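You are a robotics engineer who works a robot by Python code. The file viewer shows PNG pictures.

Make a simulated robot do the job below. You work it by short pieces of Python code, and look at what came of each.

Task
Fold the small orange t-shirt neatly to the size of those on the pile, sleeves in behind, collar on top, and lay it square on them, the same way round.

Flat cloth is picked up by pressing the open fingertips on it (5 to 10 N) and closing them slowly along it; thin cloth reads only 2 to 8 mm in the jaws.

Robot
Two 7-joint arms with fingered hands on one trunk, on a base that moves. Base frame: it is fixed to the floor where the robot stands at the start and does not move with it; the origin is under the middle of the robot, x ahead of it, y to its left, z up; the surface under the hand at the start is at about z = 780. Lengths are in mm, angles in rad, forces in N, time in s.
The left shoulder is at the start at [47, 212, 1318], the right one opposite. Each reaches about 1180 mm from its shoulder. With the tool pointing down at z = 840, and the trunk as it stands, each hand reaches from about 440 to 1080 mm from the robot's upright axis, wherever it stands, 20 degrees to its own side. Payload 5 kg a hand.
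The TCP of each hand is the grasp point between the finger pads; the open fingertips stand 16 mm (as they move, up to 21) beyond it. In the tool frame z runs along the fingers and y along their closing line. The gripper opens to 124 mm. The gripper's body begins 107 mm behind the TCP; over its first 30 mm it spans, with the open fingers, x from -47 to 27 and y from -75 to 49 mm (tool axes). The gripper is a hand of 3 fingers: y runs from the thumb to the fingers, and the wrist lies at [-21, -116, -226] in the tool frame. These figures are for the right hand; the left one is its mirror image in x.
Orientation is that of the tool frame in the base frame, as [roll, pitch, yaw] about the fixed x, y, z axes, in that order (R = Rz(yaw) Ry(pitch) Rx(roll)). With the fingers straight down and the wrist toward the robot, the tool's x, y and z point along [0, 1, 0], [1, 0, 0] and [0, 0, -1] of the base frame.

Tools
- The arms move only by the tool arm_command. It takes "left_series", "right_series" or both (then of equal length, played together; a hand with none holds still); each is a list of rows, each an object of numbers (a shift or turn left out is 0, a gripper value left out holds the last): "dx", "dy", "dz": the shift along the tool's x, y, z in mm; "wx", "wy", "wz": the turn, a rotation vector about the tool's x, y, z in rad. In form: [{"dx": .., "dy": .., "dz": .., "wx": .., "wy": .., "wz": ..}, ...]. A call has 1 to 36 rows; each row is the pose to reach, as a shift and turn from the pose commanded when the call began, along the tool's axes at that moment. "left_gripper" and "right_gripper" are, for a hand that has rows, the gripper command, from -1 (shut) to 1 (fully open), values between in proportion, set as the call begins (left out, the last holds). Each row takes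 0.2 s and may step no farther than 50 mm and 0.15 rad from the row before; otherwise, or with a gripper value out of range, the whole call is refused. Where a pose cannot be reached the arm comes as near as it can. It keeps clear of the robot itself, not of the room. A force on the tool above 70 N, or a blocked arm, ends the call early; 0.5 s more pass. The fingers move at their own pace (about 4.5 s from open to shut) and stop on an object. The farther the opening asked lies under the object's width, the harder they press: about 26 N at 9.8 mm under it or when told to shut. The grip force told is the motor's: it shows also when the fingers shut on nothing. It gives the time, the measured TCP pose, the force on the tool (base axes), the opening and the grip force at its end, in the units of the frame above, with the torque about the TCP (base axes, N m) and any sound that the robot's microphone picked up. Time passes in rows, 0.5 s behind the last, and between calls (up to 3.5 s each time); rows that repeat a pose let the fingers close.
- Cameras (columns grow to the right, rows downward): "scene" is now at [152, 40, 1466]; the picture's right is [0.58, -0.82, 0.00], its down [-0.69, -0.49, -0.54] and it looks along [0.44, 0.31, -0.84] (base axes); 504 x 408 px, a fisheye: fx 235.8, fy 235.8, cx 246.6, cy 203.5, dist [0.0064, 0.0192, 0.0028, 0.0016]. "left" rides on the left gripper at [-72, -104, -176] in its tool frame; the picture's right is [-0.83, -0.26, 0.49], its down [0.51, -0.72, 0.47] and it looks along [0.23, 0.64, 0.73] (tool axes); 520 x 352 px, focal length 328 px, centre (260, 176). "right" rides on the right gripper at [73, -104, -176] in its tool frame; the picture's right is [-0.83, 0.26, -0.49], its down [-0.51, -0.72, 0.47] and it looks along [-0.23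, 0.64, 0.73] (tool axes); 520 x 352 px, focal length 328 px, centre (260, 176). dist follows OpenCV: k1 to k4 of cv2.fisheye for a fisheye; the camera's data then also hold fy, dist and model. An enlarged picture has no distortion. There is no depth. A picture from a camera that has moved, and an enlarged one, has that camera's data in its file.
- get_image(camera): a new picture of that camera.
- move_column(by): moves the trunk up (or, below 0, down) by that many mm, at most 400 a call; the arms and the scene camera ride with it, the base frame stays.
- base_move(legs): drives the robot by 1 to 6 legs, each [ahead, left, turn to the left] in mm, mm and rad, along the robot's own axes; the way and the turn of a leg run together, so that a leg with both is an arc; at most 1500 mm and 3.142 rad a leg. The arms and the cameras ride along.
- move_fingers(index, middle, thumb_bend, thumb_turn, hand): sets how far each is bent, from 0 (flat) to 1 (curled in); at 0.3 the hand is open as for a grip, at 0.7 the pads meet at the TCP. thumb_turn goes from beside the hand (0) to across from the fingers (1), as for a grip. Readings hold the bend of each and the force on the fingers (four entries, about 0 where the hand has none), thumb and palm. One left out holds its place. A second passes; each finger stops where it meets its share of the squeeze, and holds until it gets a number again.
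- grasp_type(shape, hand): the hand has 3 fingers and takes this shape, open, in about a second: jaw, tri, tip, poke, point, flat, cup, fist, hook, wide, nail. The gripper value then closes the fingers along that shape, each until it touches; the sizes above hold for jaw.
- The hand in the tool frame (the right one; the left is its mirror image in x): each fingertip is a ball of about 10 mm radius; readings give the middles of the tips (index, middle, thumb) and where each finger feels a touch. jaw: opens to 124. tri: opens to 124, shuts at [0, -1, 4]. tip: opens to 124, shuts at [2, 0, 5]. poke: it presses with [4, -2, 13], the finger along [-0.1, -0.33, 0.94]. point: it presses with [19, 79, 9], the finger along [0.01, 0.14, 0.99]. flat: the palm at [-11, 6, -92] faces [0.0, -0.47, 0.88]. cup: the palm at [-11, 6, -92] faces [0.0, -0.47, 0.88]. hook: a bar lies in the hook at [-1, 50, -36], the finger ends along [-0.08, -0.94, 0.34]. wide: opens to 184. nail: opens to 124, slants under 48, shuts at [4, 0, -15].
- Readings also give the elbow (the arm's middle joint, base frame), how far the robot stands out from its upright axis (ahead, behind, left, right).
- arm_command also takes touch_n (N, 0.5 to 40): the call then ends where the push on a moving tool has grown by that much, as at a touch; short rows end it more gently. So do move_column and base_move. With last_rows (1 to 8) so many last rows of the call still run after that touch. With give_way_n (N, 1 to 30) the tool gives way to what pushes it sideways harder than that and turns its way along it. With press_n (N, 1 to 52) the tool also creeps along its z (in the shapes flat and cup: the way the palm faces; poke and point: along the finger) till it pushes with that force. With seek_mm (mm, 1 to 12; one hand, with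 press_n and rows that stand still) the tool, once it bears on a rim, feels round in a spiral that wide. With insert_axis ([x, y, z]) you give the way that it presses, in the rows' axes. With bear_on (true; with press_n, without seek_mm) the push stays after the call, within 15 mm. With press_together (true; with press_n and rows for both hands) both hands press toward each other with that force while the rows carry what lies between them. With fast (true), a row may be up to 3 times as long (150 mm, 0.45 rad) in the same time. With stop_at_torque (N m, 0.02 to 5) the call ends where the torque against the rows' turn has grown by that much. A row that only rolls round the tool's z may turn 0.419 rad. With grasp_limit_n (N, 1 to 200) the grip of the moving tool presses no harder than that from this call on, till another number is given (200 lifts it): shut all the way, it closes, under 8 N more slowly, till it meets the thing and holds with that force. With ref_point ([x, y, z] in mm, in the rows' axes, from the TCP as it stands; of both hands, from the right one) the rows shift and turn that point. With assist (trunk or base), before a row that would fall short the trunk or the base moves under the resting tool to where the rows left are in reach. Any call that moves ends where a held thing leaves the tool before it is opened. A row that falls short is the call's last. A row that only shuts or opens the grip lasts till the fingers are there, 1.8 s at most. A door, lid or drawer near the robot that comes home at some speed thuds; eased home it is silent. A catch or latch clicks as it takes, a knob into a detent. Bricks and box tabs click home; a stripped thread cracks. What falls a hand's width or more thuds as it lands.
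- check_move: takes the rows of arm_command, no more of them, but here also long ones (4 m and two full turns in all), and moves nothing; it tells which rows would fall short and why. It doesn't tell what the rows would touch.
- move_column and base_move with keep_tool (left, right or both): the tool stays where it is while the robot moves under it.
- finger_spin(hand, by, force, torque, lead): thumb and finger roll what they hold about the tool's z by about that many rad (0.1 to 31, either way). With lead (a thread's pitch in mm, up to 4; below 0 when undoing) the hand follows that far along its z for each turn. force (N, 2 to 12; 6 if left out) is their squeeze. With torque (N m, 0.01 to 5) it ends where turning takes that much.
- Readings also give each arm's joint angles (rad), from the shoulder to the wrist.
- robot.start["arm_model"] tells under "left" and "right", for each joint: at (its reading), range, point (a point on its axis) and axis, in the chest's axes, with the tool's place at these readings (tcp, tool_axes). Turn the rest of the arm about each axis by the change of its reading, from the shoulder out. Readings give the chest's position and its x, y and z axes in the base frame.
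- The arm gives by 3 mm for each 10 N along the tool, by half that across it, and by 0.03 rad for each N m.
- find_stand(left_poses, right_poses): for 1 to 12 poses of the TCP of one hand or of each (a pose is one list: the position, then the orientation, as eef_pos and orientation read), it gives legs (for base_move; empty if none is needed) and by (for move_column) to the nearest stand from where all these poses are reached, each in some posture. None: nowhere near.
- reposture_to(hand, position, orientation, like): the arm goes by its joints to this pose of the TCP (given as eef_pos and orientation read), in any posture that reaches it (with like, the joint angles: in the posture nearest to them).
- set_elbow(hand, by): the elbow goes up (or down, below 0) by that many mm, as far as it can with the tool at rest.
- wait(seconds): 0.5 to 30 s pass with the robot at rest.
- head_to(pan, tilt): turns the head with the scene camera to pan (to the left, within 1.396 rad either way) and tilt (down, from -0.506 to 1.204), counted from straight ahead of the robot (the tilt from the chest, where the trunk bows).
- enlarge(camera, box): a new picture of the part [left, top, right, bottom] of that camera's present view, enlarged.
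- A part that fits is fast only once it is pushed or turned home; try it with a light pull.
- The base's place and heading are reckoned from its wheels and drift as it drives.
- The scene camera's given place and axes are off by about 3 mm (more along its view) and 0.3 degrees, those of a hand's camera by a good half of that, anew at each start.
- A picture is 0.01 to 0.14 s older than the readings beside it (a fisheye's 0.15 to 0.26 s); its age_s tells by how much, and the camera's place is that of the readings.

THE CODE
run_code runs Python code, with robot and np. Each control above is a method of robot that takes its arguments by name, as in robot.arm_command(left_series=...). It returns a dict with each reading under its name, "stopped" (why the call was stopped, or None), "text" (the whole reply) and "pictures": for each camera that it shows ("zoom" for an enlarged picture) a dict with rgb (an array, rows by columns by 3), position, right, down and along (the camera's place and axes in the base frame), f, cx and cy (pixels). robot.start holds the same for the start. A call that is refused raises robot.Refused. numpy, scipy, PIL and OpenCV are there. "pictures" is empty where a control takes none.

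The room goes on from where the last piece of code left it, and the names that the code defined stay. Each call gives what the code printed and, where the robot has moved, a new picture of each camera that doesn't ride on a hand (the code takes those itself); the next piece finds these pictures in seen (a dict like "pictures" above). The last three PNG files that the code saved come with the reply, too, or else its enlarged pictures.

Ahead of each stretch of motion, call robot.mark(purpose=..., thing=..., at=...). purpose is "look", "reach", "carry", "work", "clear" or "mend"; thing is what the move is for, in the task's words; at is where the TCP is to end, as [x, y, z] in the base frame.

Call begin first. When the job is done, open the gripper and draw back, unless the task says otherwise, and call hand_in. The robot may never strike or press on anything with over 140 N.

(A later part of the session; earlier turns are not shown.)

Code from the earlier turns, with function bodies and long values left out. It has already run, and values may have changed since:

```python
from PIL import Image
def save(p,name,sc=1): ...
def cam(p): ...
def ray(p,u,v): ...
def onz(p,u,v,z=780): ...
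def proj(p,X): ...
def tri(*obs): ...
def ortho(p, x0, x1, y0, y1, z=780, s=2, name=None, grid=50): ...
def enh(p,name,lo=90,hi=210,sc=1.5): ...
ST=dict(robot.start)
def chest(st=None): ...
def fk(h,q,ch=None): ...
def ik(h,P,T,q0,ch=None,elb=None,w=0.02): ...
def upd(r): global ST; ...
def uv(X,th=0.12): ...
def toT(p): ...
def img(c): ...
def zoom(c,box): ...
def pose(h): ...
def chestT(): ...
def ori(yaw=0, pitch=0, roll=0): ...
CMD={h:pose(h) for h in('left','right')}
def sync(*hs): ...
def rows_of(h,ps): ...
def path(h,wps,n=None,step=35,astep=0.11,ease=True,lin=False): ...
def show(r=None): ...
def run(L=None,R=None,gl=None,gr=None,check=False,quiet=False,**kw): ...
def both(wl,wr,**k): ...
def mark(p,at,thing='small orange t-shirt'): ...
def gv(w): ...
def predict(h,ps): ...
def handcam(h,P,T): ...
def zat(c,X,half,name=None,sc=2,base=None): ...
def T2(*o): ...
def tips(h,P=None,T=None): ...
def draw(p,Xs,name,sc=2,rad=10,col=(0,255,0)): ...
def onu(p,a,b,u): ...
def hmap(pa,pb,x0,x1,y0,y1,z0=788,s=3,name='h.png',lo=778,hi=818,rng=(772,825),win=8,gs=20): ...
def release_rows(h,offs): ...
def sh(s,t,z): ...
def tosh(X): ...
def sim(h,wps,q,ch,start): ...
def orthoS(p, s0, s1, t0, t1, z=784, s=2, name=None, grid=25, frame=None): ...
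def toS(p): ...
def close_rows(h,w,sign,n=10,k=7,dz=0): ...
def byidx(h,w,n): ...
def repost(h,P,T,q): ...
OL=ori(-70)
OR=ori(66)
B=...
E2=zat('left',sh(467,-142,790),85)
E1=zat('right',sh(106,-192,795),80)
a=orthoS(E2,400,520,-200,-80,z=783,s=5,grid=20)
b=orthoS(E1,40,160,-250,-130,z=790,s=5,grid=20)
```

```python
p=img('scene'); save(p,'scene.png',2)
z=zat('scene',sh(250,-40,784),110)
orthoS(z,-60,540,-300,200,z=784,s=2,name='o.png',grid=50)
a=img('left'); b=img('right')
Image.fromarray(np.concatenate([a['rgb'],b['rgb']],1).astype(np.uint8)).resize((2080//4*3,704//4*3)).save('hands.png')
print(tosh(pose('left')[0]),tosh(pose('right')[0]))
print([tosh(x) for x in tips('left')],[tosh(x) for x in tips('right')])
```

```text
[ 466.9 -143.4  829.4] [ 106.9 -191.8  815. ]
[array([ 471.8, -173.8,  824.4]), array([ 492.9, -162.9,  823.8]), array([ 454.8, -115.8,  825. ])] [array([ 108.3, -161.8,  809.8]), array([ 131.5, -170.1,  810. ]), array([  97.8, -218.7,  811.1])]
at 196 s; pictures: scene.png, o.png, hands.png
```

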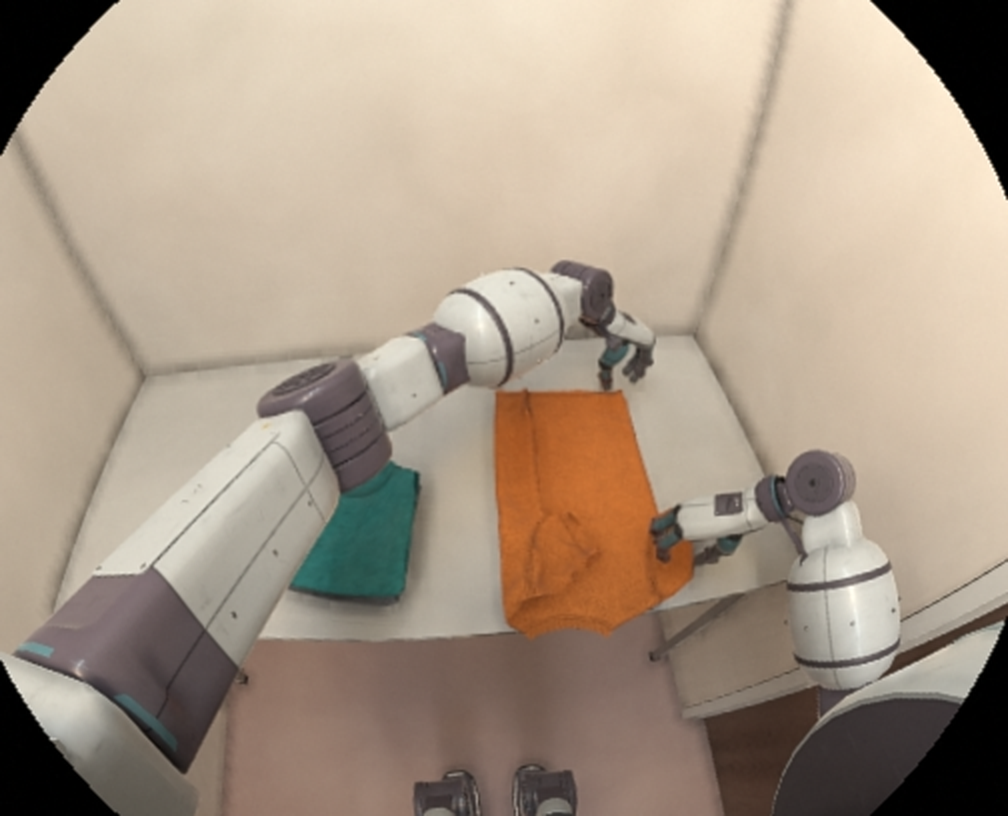

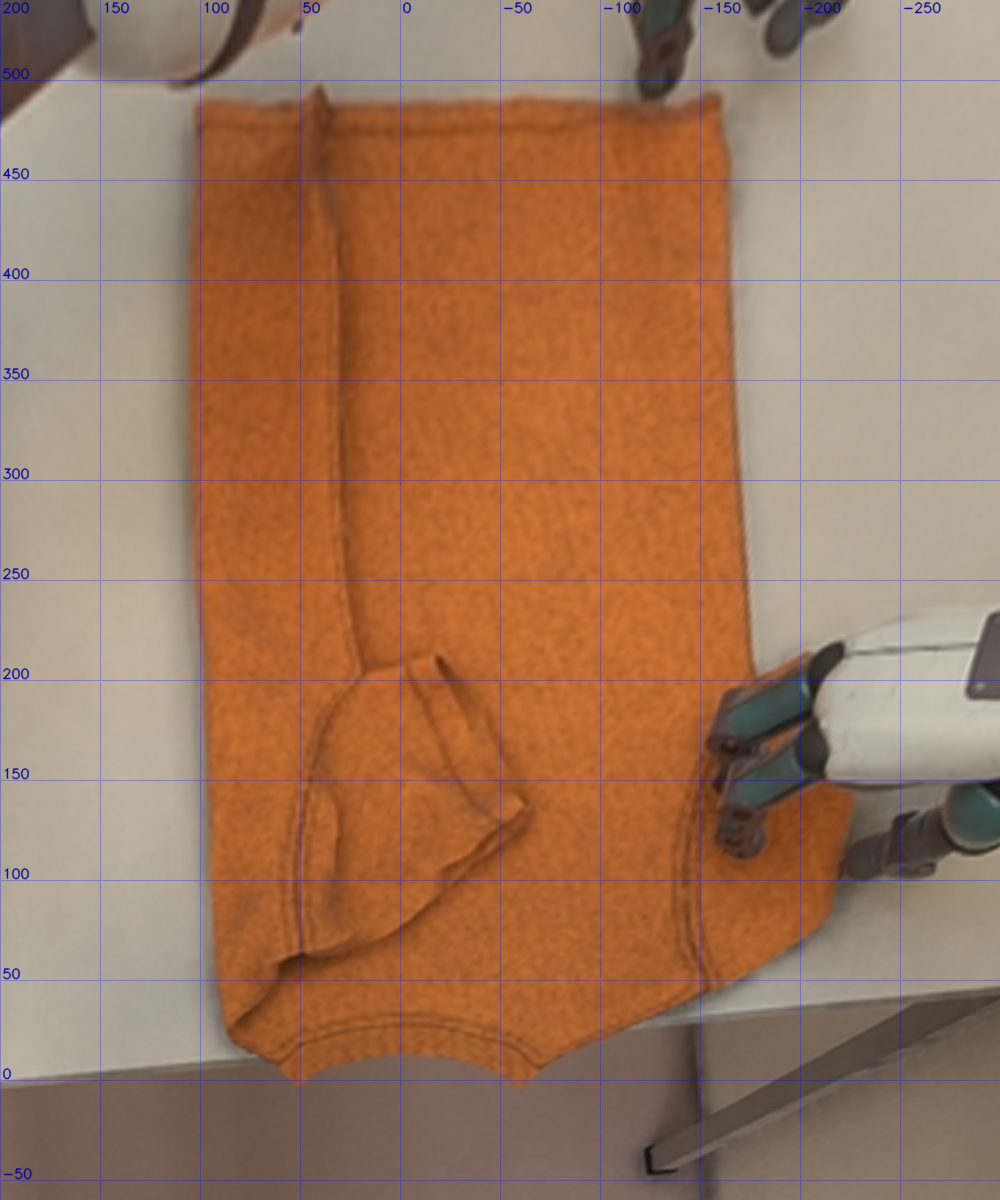

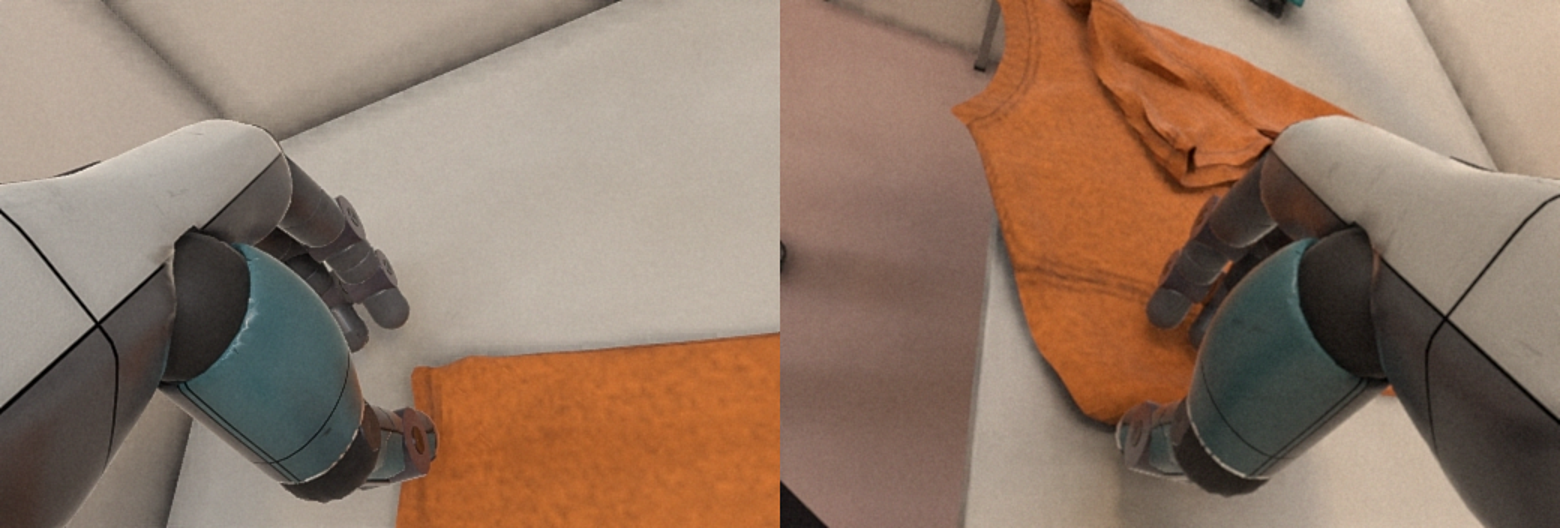

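```python
OL=ori(-70); OR=ori(66)
mark('reach',sh(461,-138,794))
d=both([(sh(462,-139,812),OL),(sh(461,-138,797),OL)],[(sh(106,-192,803),OR)],step=12)
r=run(**d)
r=run(L=[CMD['left']]*5,R=[CMD['right']]*5,press_n=5)
print(tosh(pose('left')[0]),tosh(pose('right')[0]))
a=img('left'); b=img('right')
Image.fromarray(np.concatenate([a['rgb'],b['rgb']],1).astype(np.uint8)).resize((2080//4*3,704//4*3)).save('hands.png')
z=zat('scene',sh(250,-40,784),110)
orthoS(z,-60,540,-300,200,z=784,s=2,name='o.png',grid=50)
```

```text
t 197.4 stopped None | ["left joints allow a turn about the tool's z of: [0.524, -1.92]", "right joints allow a turn about the tool's z of: [1.047, -3.142]"]
left P [700.1 -34.2 797.4] cmd [699.8 -34.8 797. ] aerr 0.004 w 38.4 gf 0.0 F [ 0.4 -0.4  0.3] elb [ 407.   418.  1116.9] q [1.459, -0.058, -1.463, 0.878, 1.368, -0.77, -0.374]
right P [341.9 -55.  802.9] cmd [341.3 -55.1 803. ] aerr 0.002 w 35.2 gf 0.1 F [-0.4  0.3 -0.1] elb [-107.7 -152.4  896. ] q [0.073, 0.449, 0.291, 2.14, 1.117, -1.634, -1.018]
t 199.0 stopped None | ["left joints allow a turn about the tool's z of: [0.524, -1.92]", "right joints allow a turn about the tool's z of: [1.047, -3.142]"]
left P [699.8 -34.3 790.7] cmd [699.8 -34.3 790.7] aerr 0.0 w 38.6 gf 0.1 F [0.5 0.2 5.9] elb [ 404.4  413.6 1114. ] q [1.45, -0.068, -1.459, 0.855, 1.368, -0.77, -0.389]
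right P [341.8 -54.7 800.2] cmd [341.8 -54.7 800.2] aerr 0.0 w 35.4 gf 0.1 F [ 0.5 -0.5  5. ] elb [-109.5 -151.   895.9] q [0.068, 0.447, 0.29, 2.136, 1.115, -1.625, -1.025]
[ 461.  -137.6  790.7] [ 106.5 -191.5  800.2]
at 199 s; pictures: scene, hands.png, o.png
```

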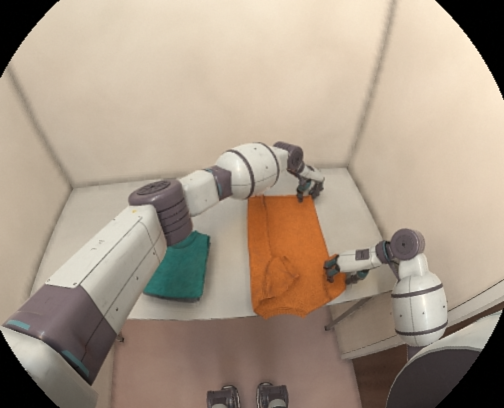

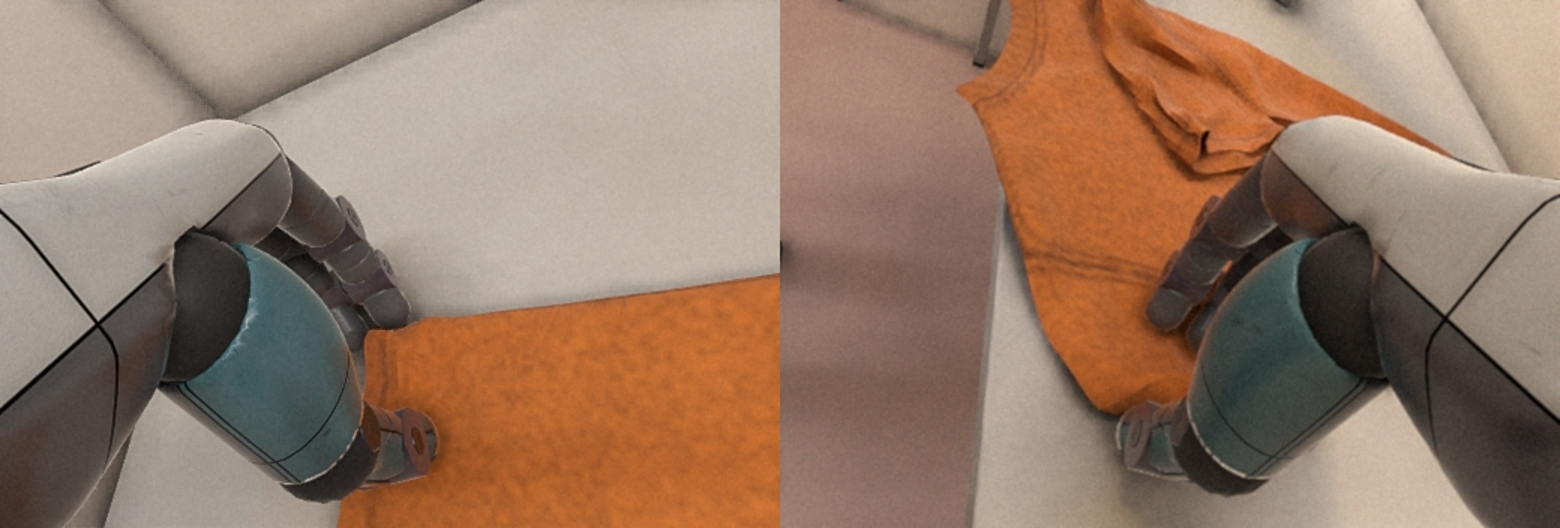

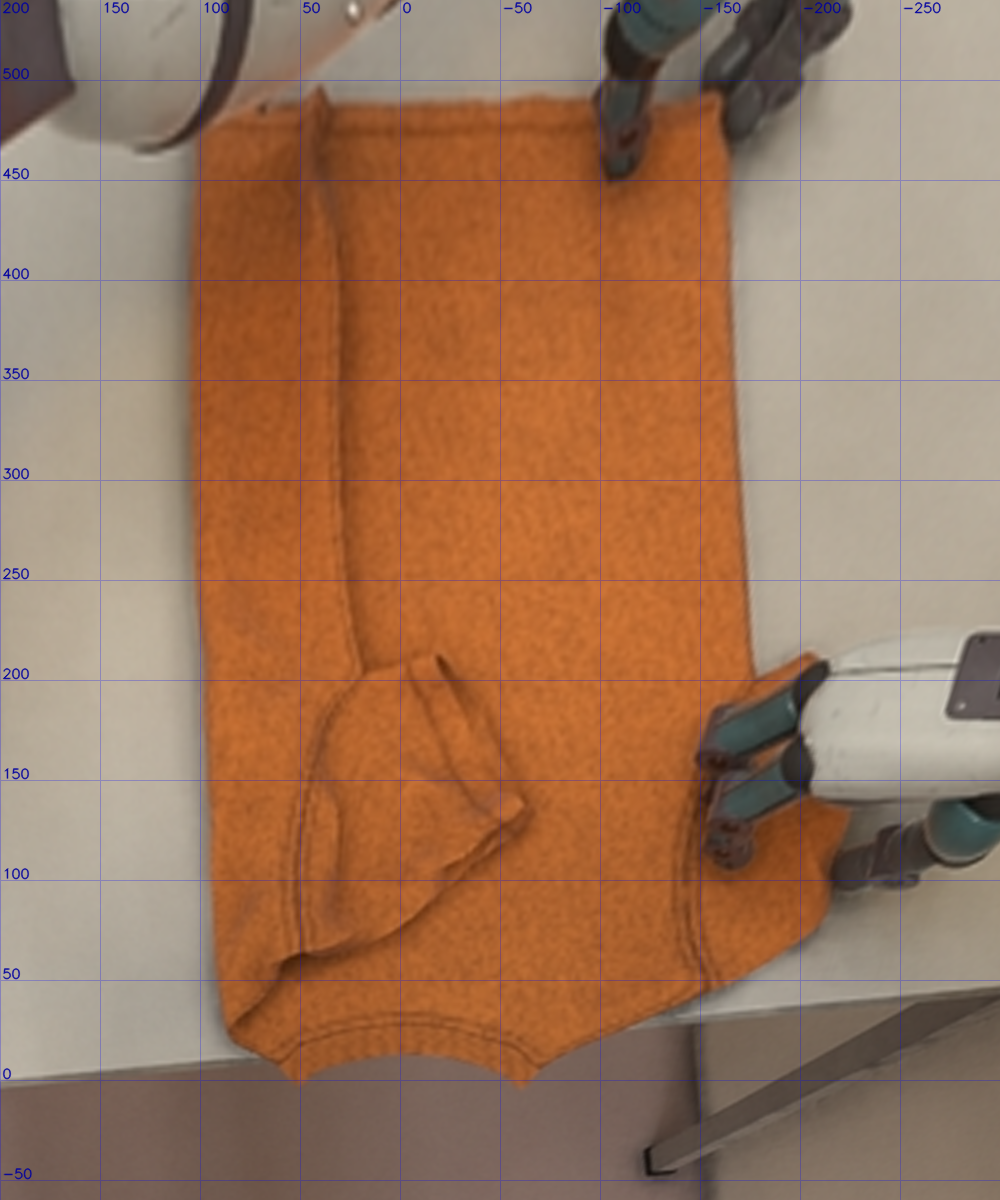

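```python
mark('work',sh(455,-120,792))
r=run(L=close_rows('left',38,-1,n=11),R=close_rows('right',35,+1,n=11),gl=-1,gr=-1,press_n=5)
print(tosh(pose('left')[0]),tosh(pose('right')[0]))
def look(name='hands.png',o=True):
    global a,b,z
    a=img('left'); b=img('right')
    Image.fromarray(np.concatenate([a['rgb'],b['rgb']],1).astype(np.uint8)).resize((2080//4*3,704//4*3)).save(name)
    if o:
        z=zat('scene',sh(250,-40,784),110)
        orthoS(z,-60,540,-300,200,z=784,s=2,name='o.png',grid=50)
look()
```

```text
t 201.6 stopped None | ["left joints allow a turn about the tool's z of: [0.524, -2.094]", "right joints allow a turn about the tool's z of: [1.047, -3.142]"]
left P [693.7 -17.1 791.2] cmd [693.7 -17.1 791.2] aerr 0.0 w 0.0 gf 26.3 F [1.6 0.1 4.8] elb [ 406.5  439.3 1110. ] q [1.445, -0.012, -1.463, 0.939, 1.344, -0.77, -0.351]
right P [348.5 -38.8 799.3] cmd [348.5 -38.8 799.3] aerr 0.0 w 0.0 gf 25.9 F [-0.1  0.3  4.3] elb [-102.  -146.9  892.9] q [0.087, 0.44, 0.253, 2.142, 1.089, -1.62, -0.998]
[ 453.3 -121.   791.2] [ 111.6 -175.1  799.3]
at 202 s; pictures: scene, hands.png, o.png
```

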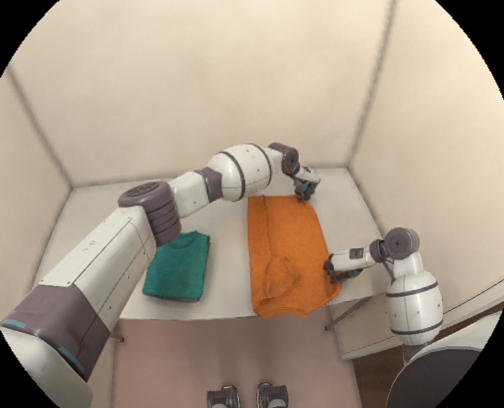

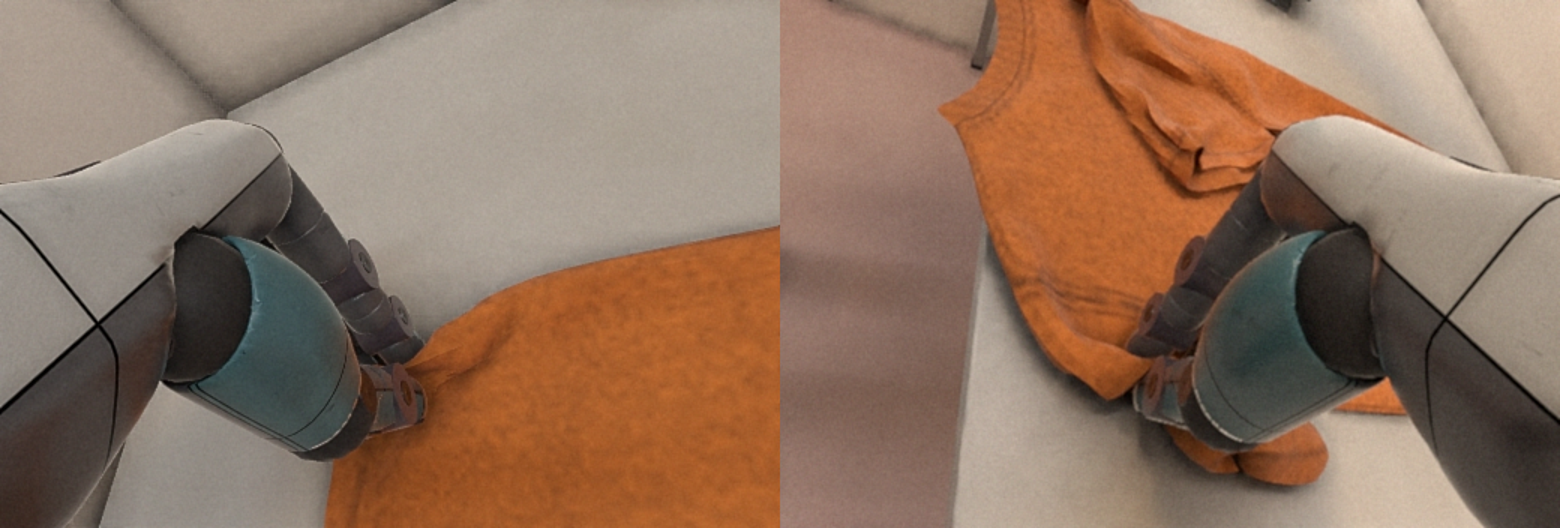

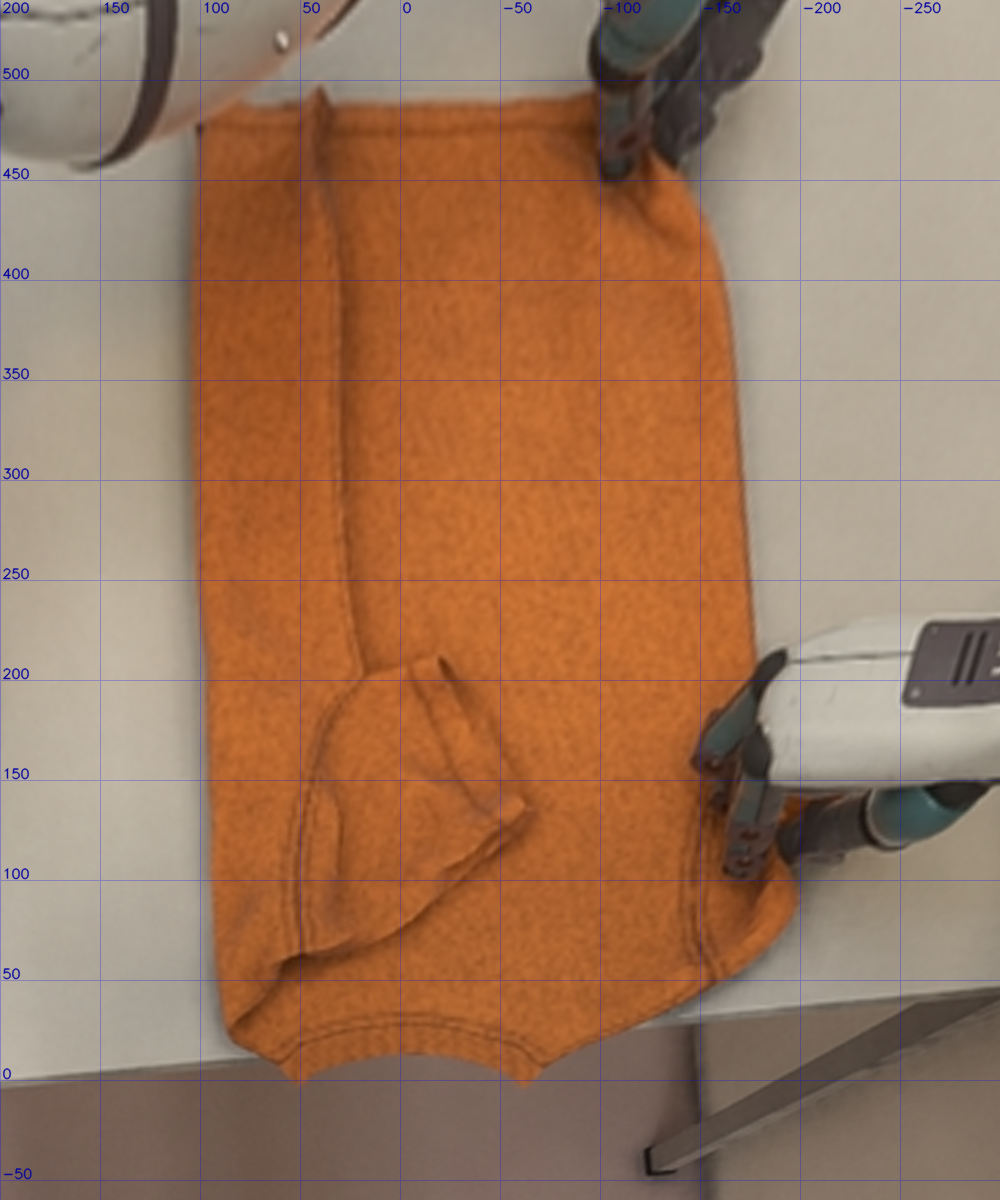

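```python
mark('work',sh(455,-48,812))
L=byidx('left',[(sh(453,-117,815),ori(-76)),(sh(454,-103,835),ori(-82)),(sh(454,-85,842),ori(-88))],8)
R=byidx('right',[(sh(111,-166,828),ori(70)),(sh(109,-138,855),ori(74)),(sh(108,-100,866),ori(78))],8)
predict('right',R); predict('left',L)
r=run(L=L,R=R)
look()
```

```text
right 0 [348.5 -37.1 810.3] [0.1, 0.45, 0.25, 2.15, 1.11, -1.64, -0.99] 0.0 elb [ -96.1 -152.5  894.4]
right 4 [349.2  -5.8 852.7] [0.17, 0.48, 0.19, 2.22, 1.16, -1.73, -0.94] 0.0 elb [ -65.  -162.   895.6]
right 7 [351.9  36.3 866. ] [0.23, 0.47, 0.1, 2.25, 1.15, -1.76, -0.91] 0.0 elb [ -39.2 -154.   890.1]
left 0 [693.7 -16.4 800.6] [1.45, -0.01, -1.45, 0.94, 1.38, -0.79, -0.41] 0.0 elb [ 407.8  440.1 1113.9]
left 4 [695.8  -1.3 833.4] [1.48, 0.01, -1.4, 0.94, 1.5, -0.9, -0.63] 0.0 elb [ 414.2  448.9 1126.3]
left 7 [697.8  18.7 842. ] [1.48, 0.02, -1.36, 0.92, 1.57, -0.97, -0.8] 0.0 elb [ 415.9  456.1 1128.8]
t 203.9 stopped None | ["left joints allow a turn about the tool's z of: [0.524, -2.618]", "right joints allow a turn about the tool's z of: [1.222, -3.142]"]
left P [697.4  20.3 838.5] cmd [697.4  20.3 838.5] aerr 0.0 w 0.0 gf 26.1 F [0.  0.2 0.1] elb [ 415.   459.3 1125. ] q [1.473, 0.028, -1.36, 0.932, 1.564, -0.969, -0.801]
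right P [352.   36.1 865.2] cmd [351.9  36.3 866. ] aerr 0.005 w 0.0 gf 26.1 F [-0.  -0.1  0.4] elb [ -41.5 -178.4  903.3] q [0.223, 0.524, 0.073, 2.246, 1.18, -1.7, -0.885]
at 205 s; pictures: scene, hands.png, o.png
```

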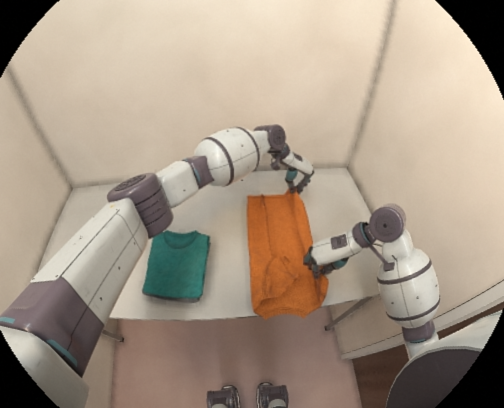

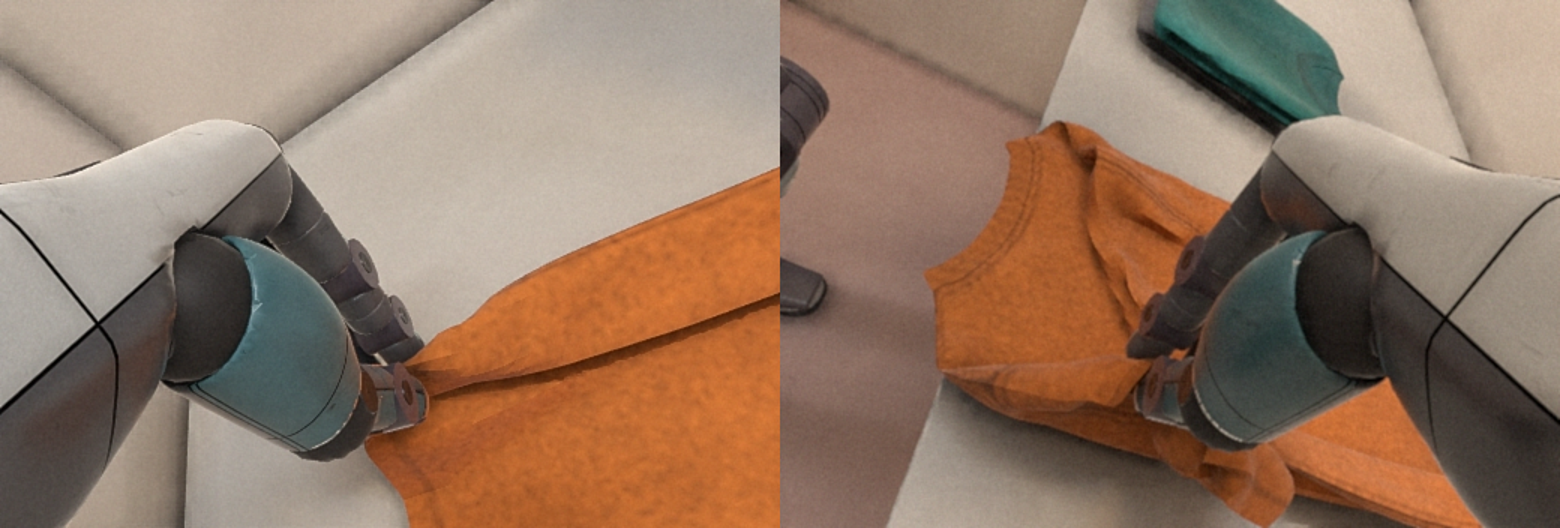

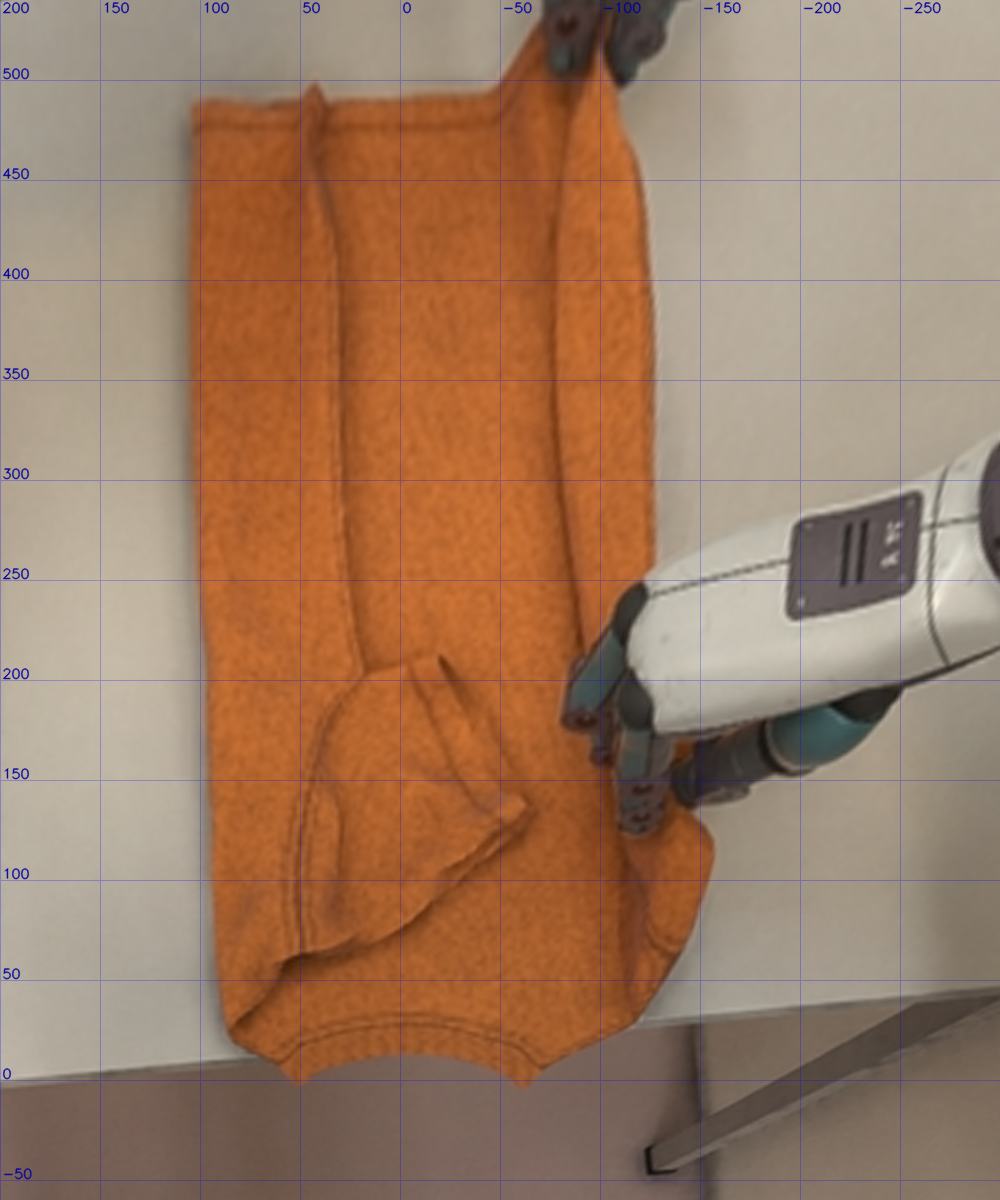

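```python
print(ST.get('right_joint angles'), [j['range'] for j in robot.start['arm_model']['right']['joints']] if 'joints' in robot.start['arm_model']['right'] else robot.start['arm_model']['right'].keys())
for pit in (0,10,-8):
    R=byidx('right',[(sh(107,-68,856),ori(80,pit*.4)),(sh(106,-43,836),ori(83,pit*.7)),(sh(106,-30,816),ori(85,pit))],8)
    predict('right',R)
L=byidx('left',[(sh(455,-68,835),ori(-92)),(sh(456,-55,823),ori(-95)),(sh(456,-48,810),ori(-97))],8)
predict('left',L)
zl=zat('left',sh(400,-90,800),120,'zl.png')
```

```text
[0.223, 0.524, 0.073, 2.246, 1.18, -1.7, -0.885] dict_keys(['at', 'range', 'point', 'axis', 'slides', 'tcp', 'tool_axes'])
right 0 [352.7  49.1 863.3] [0.24, 0.52, 0.04, 2.25, 1.16, -1.7, -0.88] 0.0 elb [ -35.9 -173.4  900.2]
right 4 [355.1  90.9 838.6] [0.26, 0.48, -0.07, 2.22, 1.1, -1.68, -0.91] 0.0 elb [ -25.5 -154.1  889.8]
right 7 [356.5 106.2 816. ] [0.27, 0.46, -0.12, 2.18, 1.07, -1.66, -0.96] 0.0 elb [ -24.5 -146.2  885.9]
right 0 [352.7  49.1 863.3] [0.23, 0.51, 0.06, 2.24, 1.18, -1.69, -0.89] 0.0 elb [ -40.  -171.5  899.3]
right 4 [355.1  90.9 838.6] [0.22, 0.45, 0.0, 2.19, 1.2, -1.64, -0.98] 0.0 elb [ -42.7 -146.4  886.2]
right 7 [356.5 106.2 816. ] [0.21, 0.43, -0.02, 2.14, 1.22, -1.61, -1.07] 0.0 elb [ -47.9 -134.7  880.9]
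right 0 [352.7  49.1 863.3] [0.24, 0.52, 0.03, 2.25, 1.14, -1.71, -0.86] 0.0 elb [ -32.5 -174.7  901. ]
right 4 [355.1  90.9 838.6] [0.3, 0.49, -0.13, 2.24, 1.02, -1.73, -0.86] 0.0 elb [ -10.1 -158.1  892.3]
right 7 [356.5 106.2 816. ] [0.32, 0.48, -0.21, 2.21, 0.95, -1.72, -0.88] 0.0 elb [  -2.2 -150.9  889. ]
left 0 [698.6  26.3 837.9] [1.47, 0.03, -1.35, 0.92, 1.58, -0.99, -0.85] 0.0 elb [ 415.7  460.5 1124.9]
left 4 [702.4  47.1 824.6] [1.46, 0.03, -1.33, 0.86, 1.63, -1.04, -1.01] 0.0 elb [ 413.8  459.8 1120.7]
left 7 [703.3  55.3 810. ] [1.45, 0.02, -1.32, 0.82, 1.65, -1.06, -1.09] 0.0 elb [ 411.1  455.2 1115.6]
at 206 s; pictures: zl.png
```

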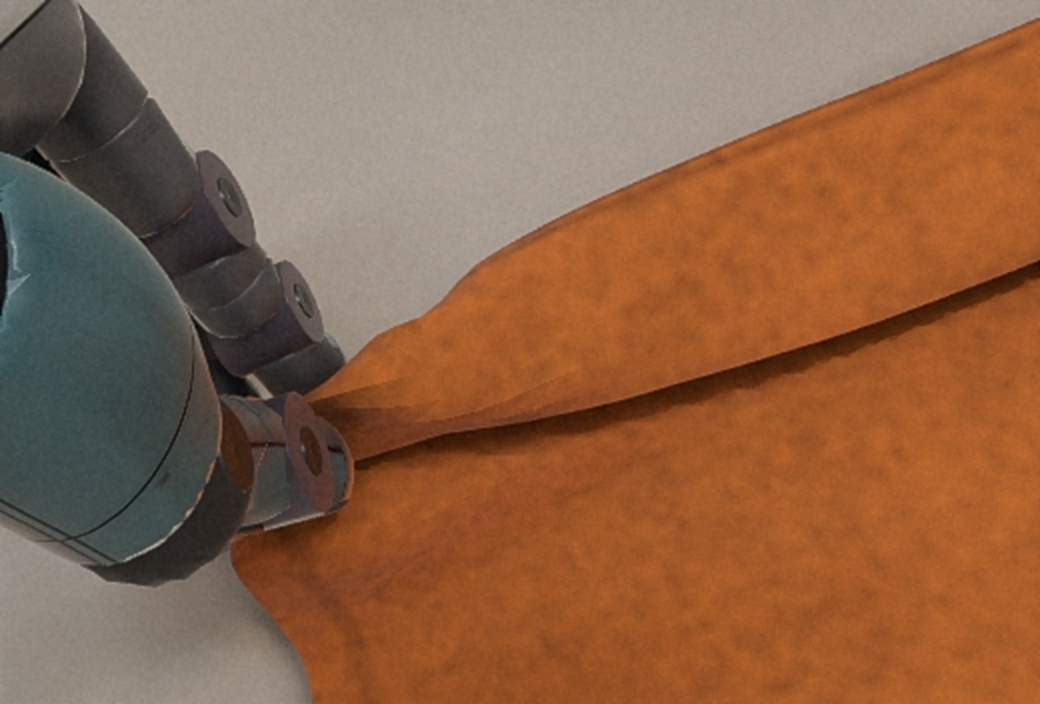

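```python
R=byidx('right',[(sh(107,-68,856),ori(80,3)),(sh(106,-43,837),ori(83,6)),(sh(106,-30,818),ori(85,8))],8)
L=byidx('left',[(sh(455,-68,835),ori(-92)),(sh(456,-55,823),ori(-95)),(sh(456,-48,810),ori(-97))],8)
r=run(L=L,R=R)
look()
```

```text
t 207.8 stopped None | ["left joints allow a turn about the tool's z of: [0.349, -2.967]", "right joints allow a turn about the tool's z of: [1.222, -3.491]"]
left P [703.5  54.3 810.3] cmd [703.5  54.3 810.3] aerr 0.0 w 0.0 gf 26.4 F [ 0.1 -0.1  0.3] elb [ 410.   451.1 1115. ] q [1.447, 0.01, -1.309, 0.805, 1.644, -1.077, -1.098]
right P [357.  105.6 816.4] cmd [357.  105.6 816.4] aerr 0.0 w 0.0 gf 26.0 F [-0.2  0.1  0.4] elb [ -43.8 -139.8  883.1] q [0.222, 0.442, -0.038, 2.147, 1.201, -1.609, -1.045]
at 209 s; pictures: scene, hands.png, o.png
```

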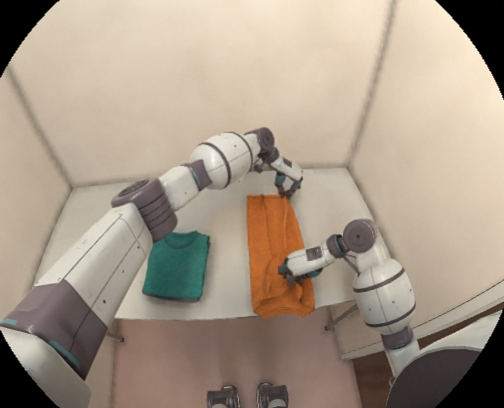

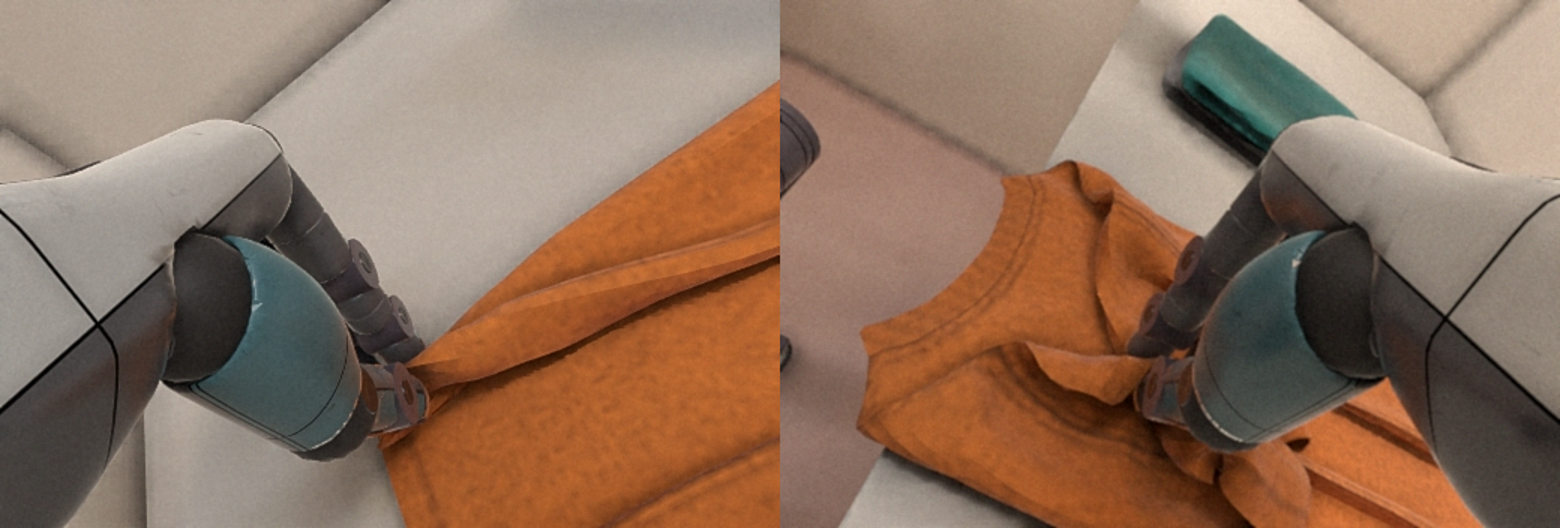

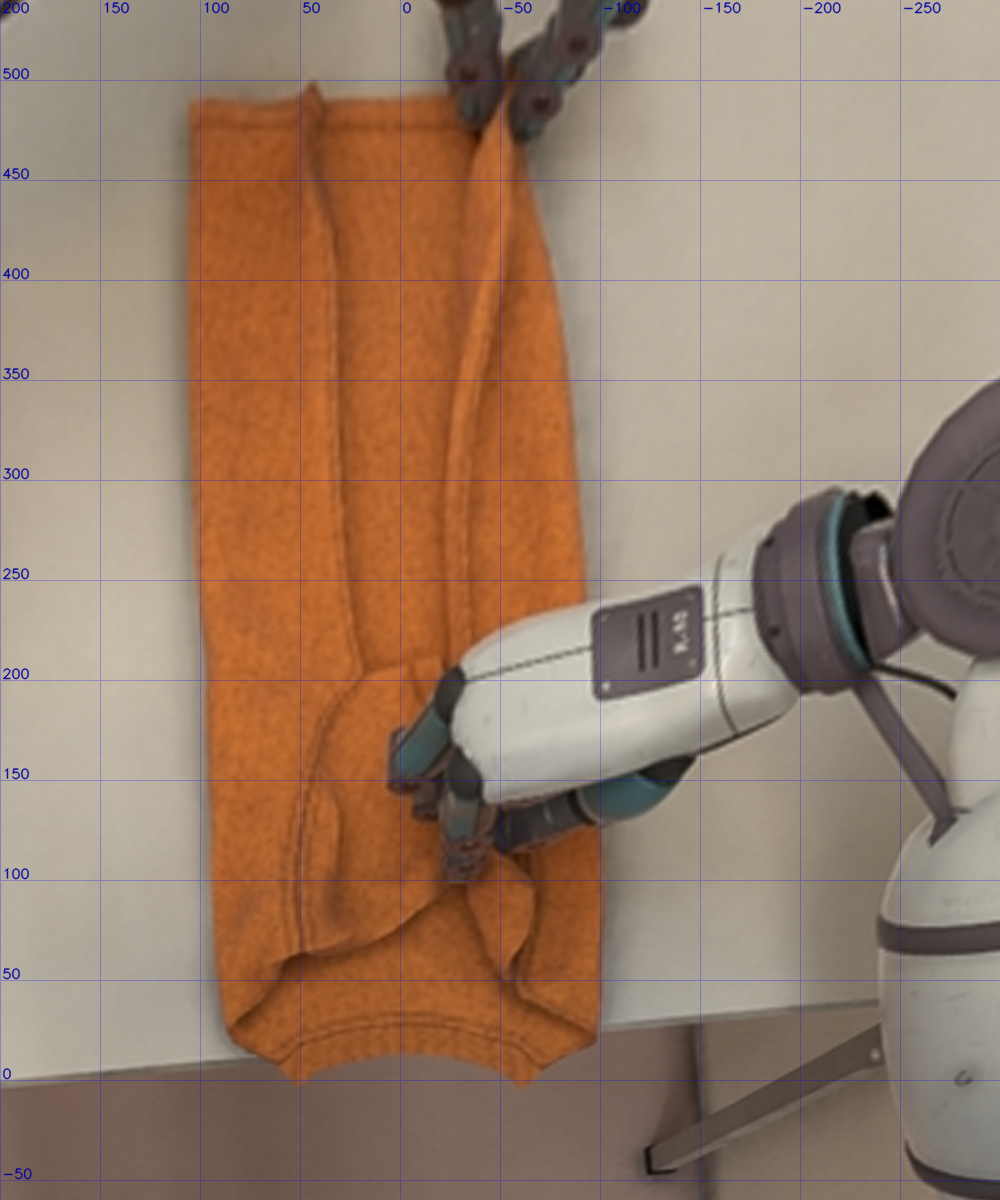

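```python
mark('work',sh(456,-56,799))
L=byidx('left',[(sh(456,-53,803),ori(-97)),(sh(456,-56,798),ori(-97))],3)
R=byidx('right',[(sh(106,-30,814),ori(85,6)),(sh(106,-30,811),ori(85,4))],3)
r=run(L=L,R=R,quiet=True)
mark('clear',sh(456,-56,835))
L=release_rows('left',[(0,0,0),(0,0,0),(0,0,1),(0,0,4),(0,0,12),(0,0,24),(0,0,36)])
R=release_rows('right',[(0,0,0),(0,0,0),(0,0,1),(0,0,4),(0,0,12),(0,0,26),(0,0,40)])
r=run(L=L,R=R,gl=gv(28),gr=gv(28))
look()
```

```text
t 212.3 stopped None | ["left joints allow a turn about the tool's z of: [0.349, -2.967]", "right joints allow a turn about the tool's z of: [1.396, -3.491]"]
left P [702.7  48.  834.5] cmd [702.5  47.3 834. ] aerr 0.002 w 29.0 gf 0.1 F [ 0.2 -0.6  0.6] elb [ 416.8  457.  1126.8] q [1.477, 0.024, -1.332, 0.855, 1.655, -1.073, -1.044]
right P [356.3 106.7 851.5] cmd [356.5 106.2 851. ] aerr 0.003 w 29.0 gf 0.1 F [-0.3  0.1 -0.1] elb [ -20.3 -145.7  885. ] q [0.276, 0.457, -0.059, 2.218, 1.162, -1.686, -0.935]
at 212 s; pictures: scene, hands.png, o.png
```

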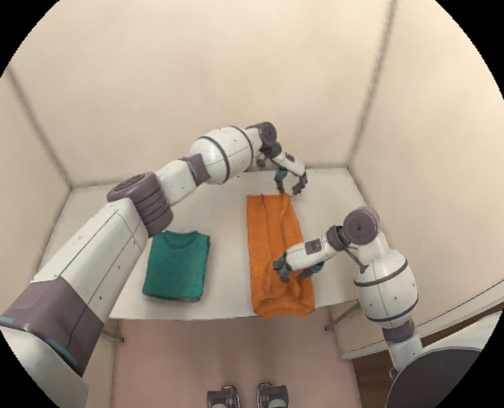

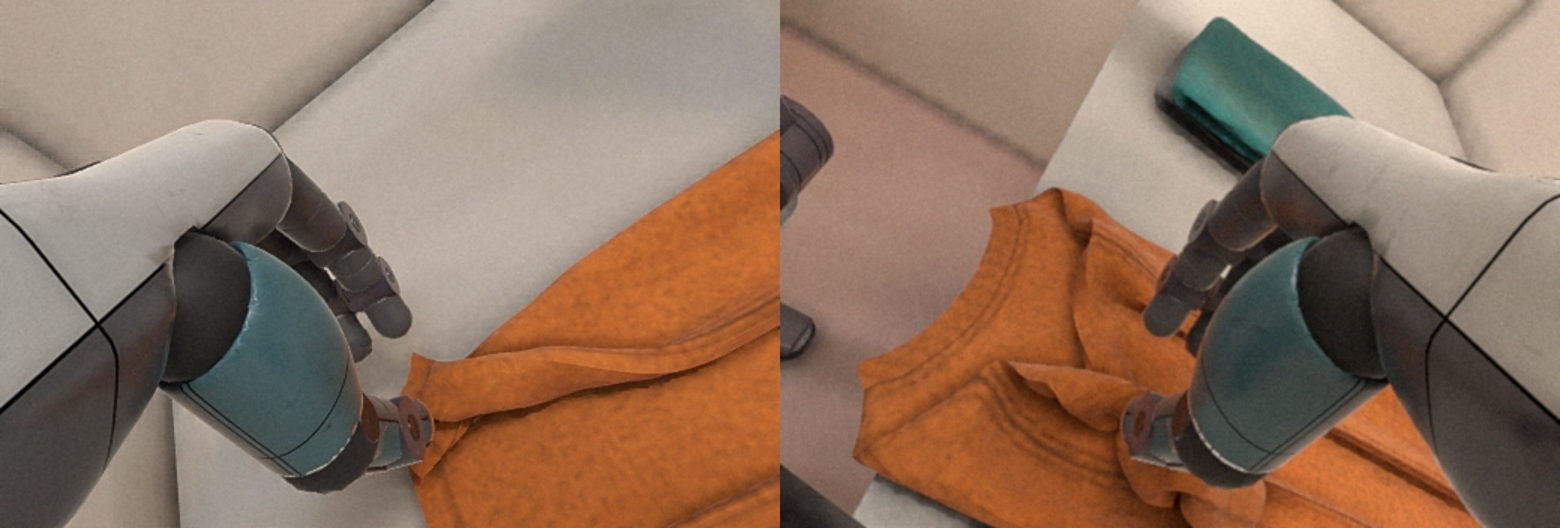

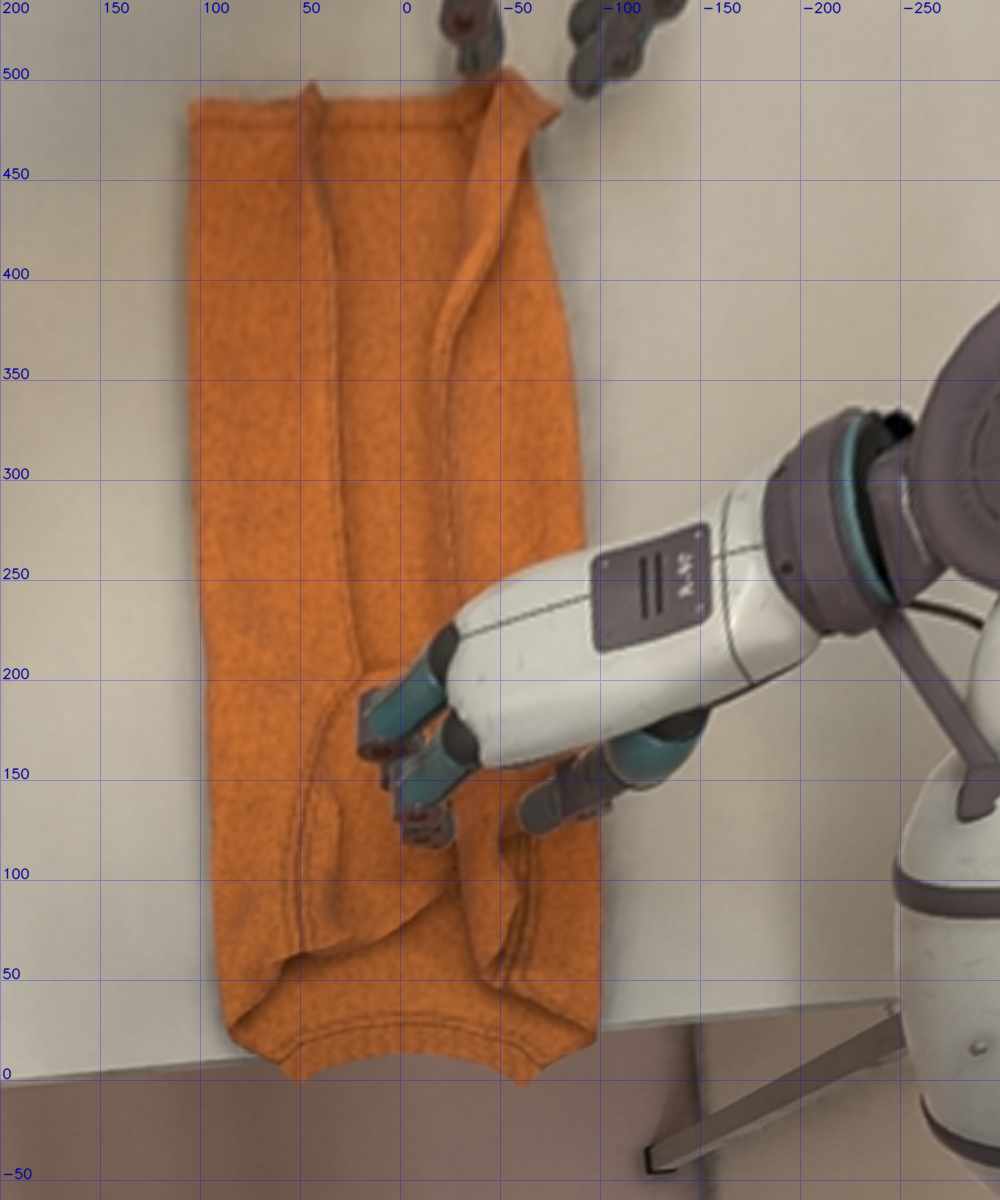

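```python
zl=zat('left',sh(450,-55,795),80,'zl.png')
zr=zat('right',sh(130,-45,795),110,'zr.png')
zs=zat('scene',sh(450,-40,790),30,'zs.png')
```

```text
at 212 s; pictures: zl.png, zr.png, zs.png
```

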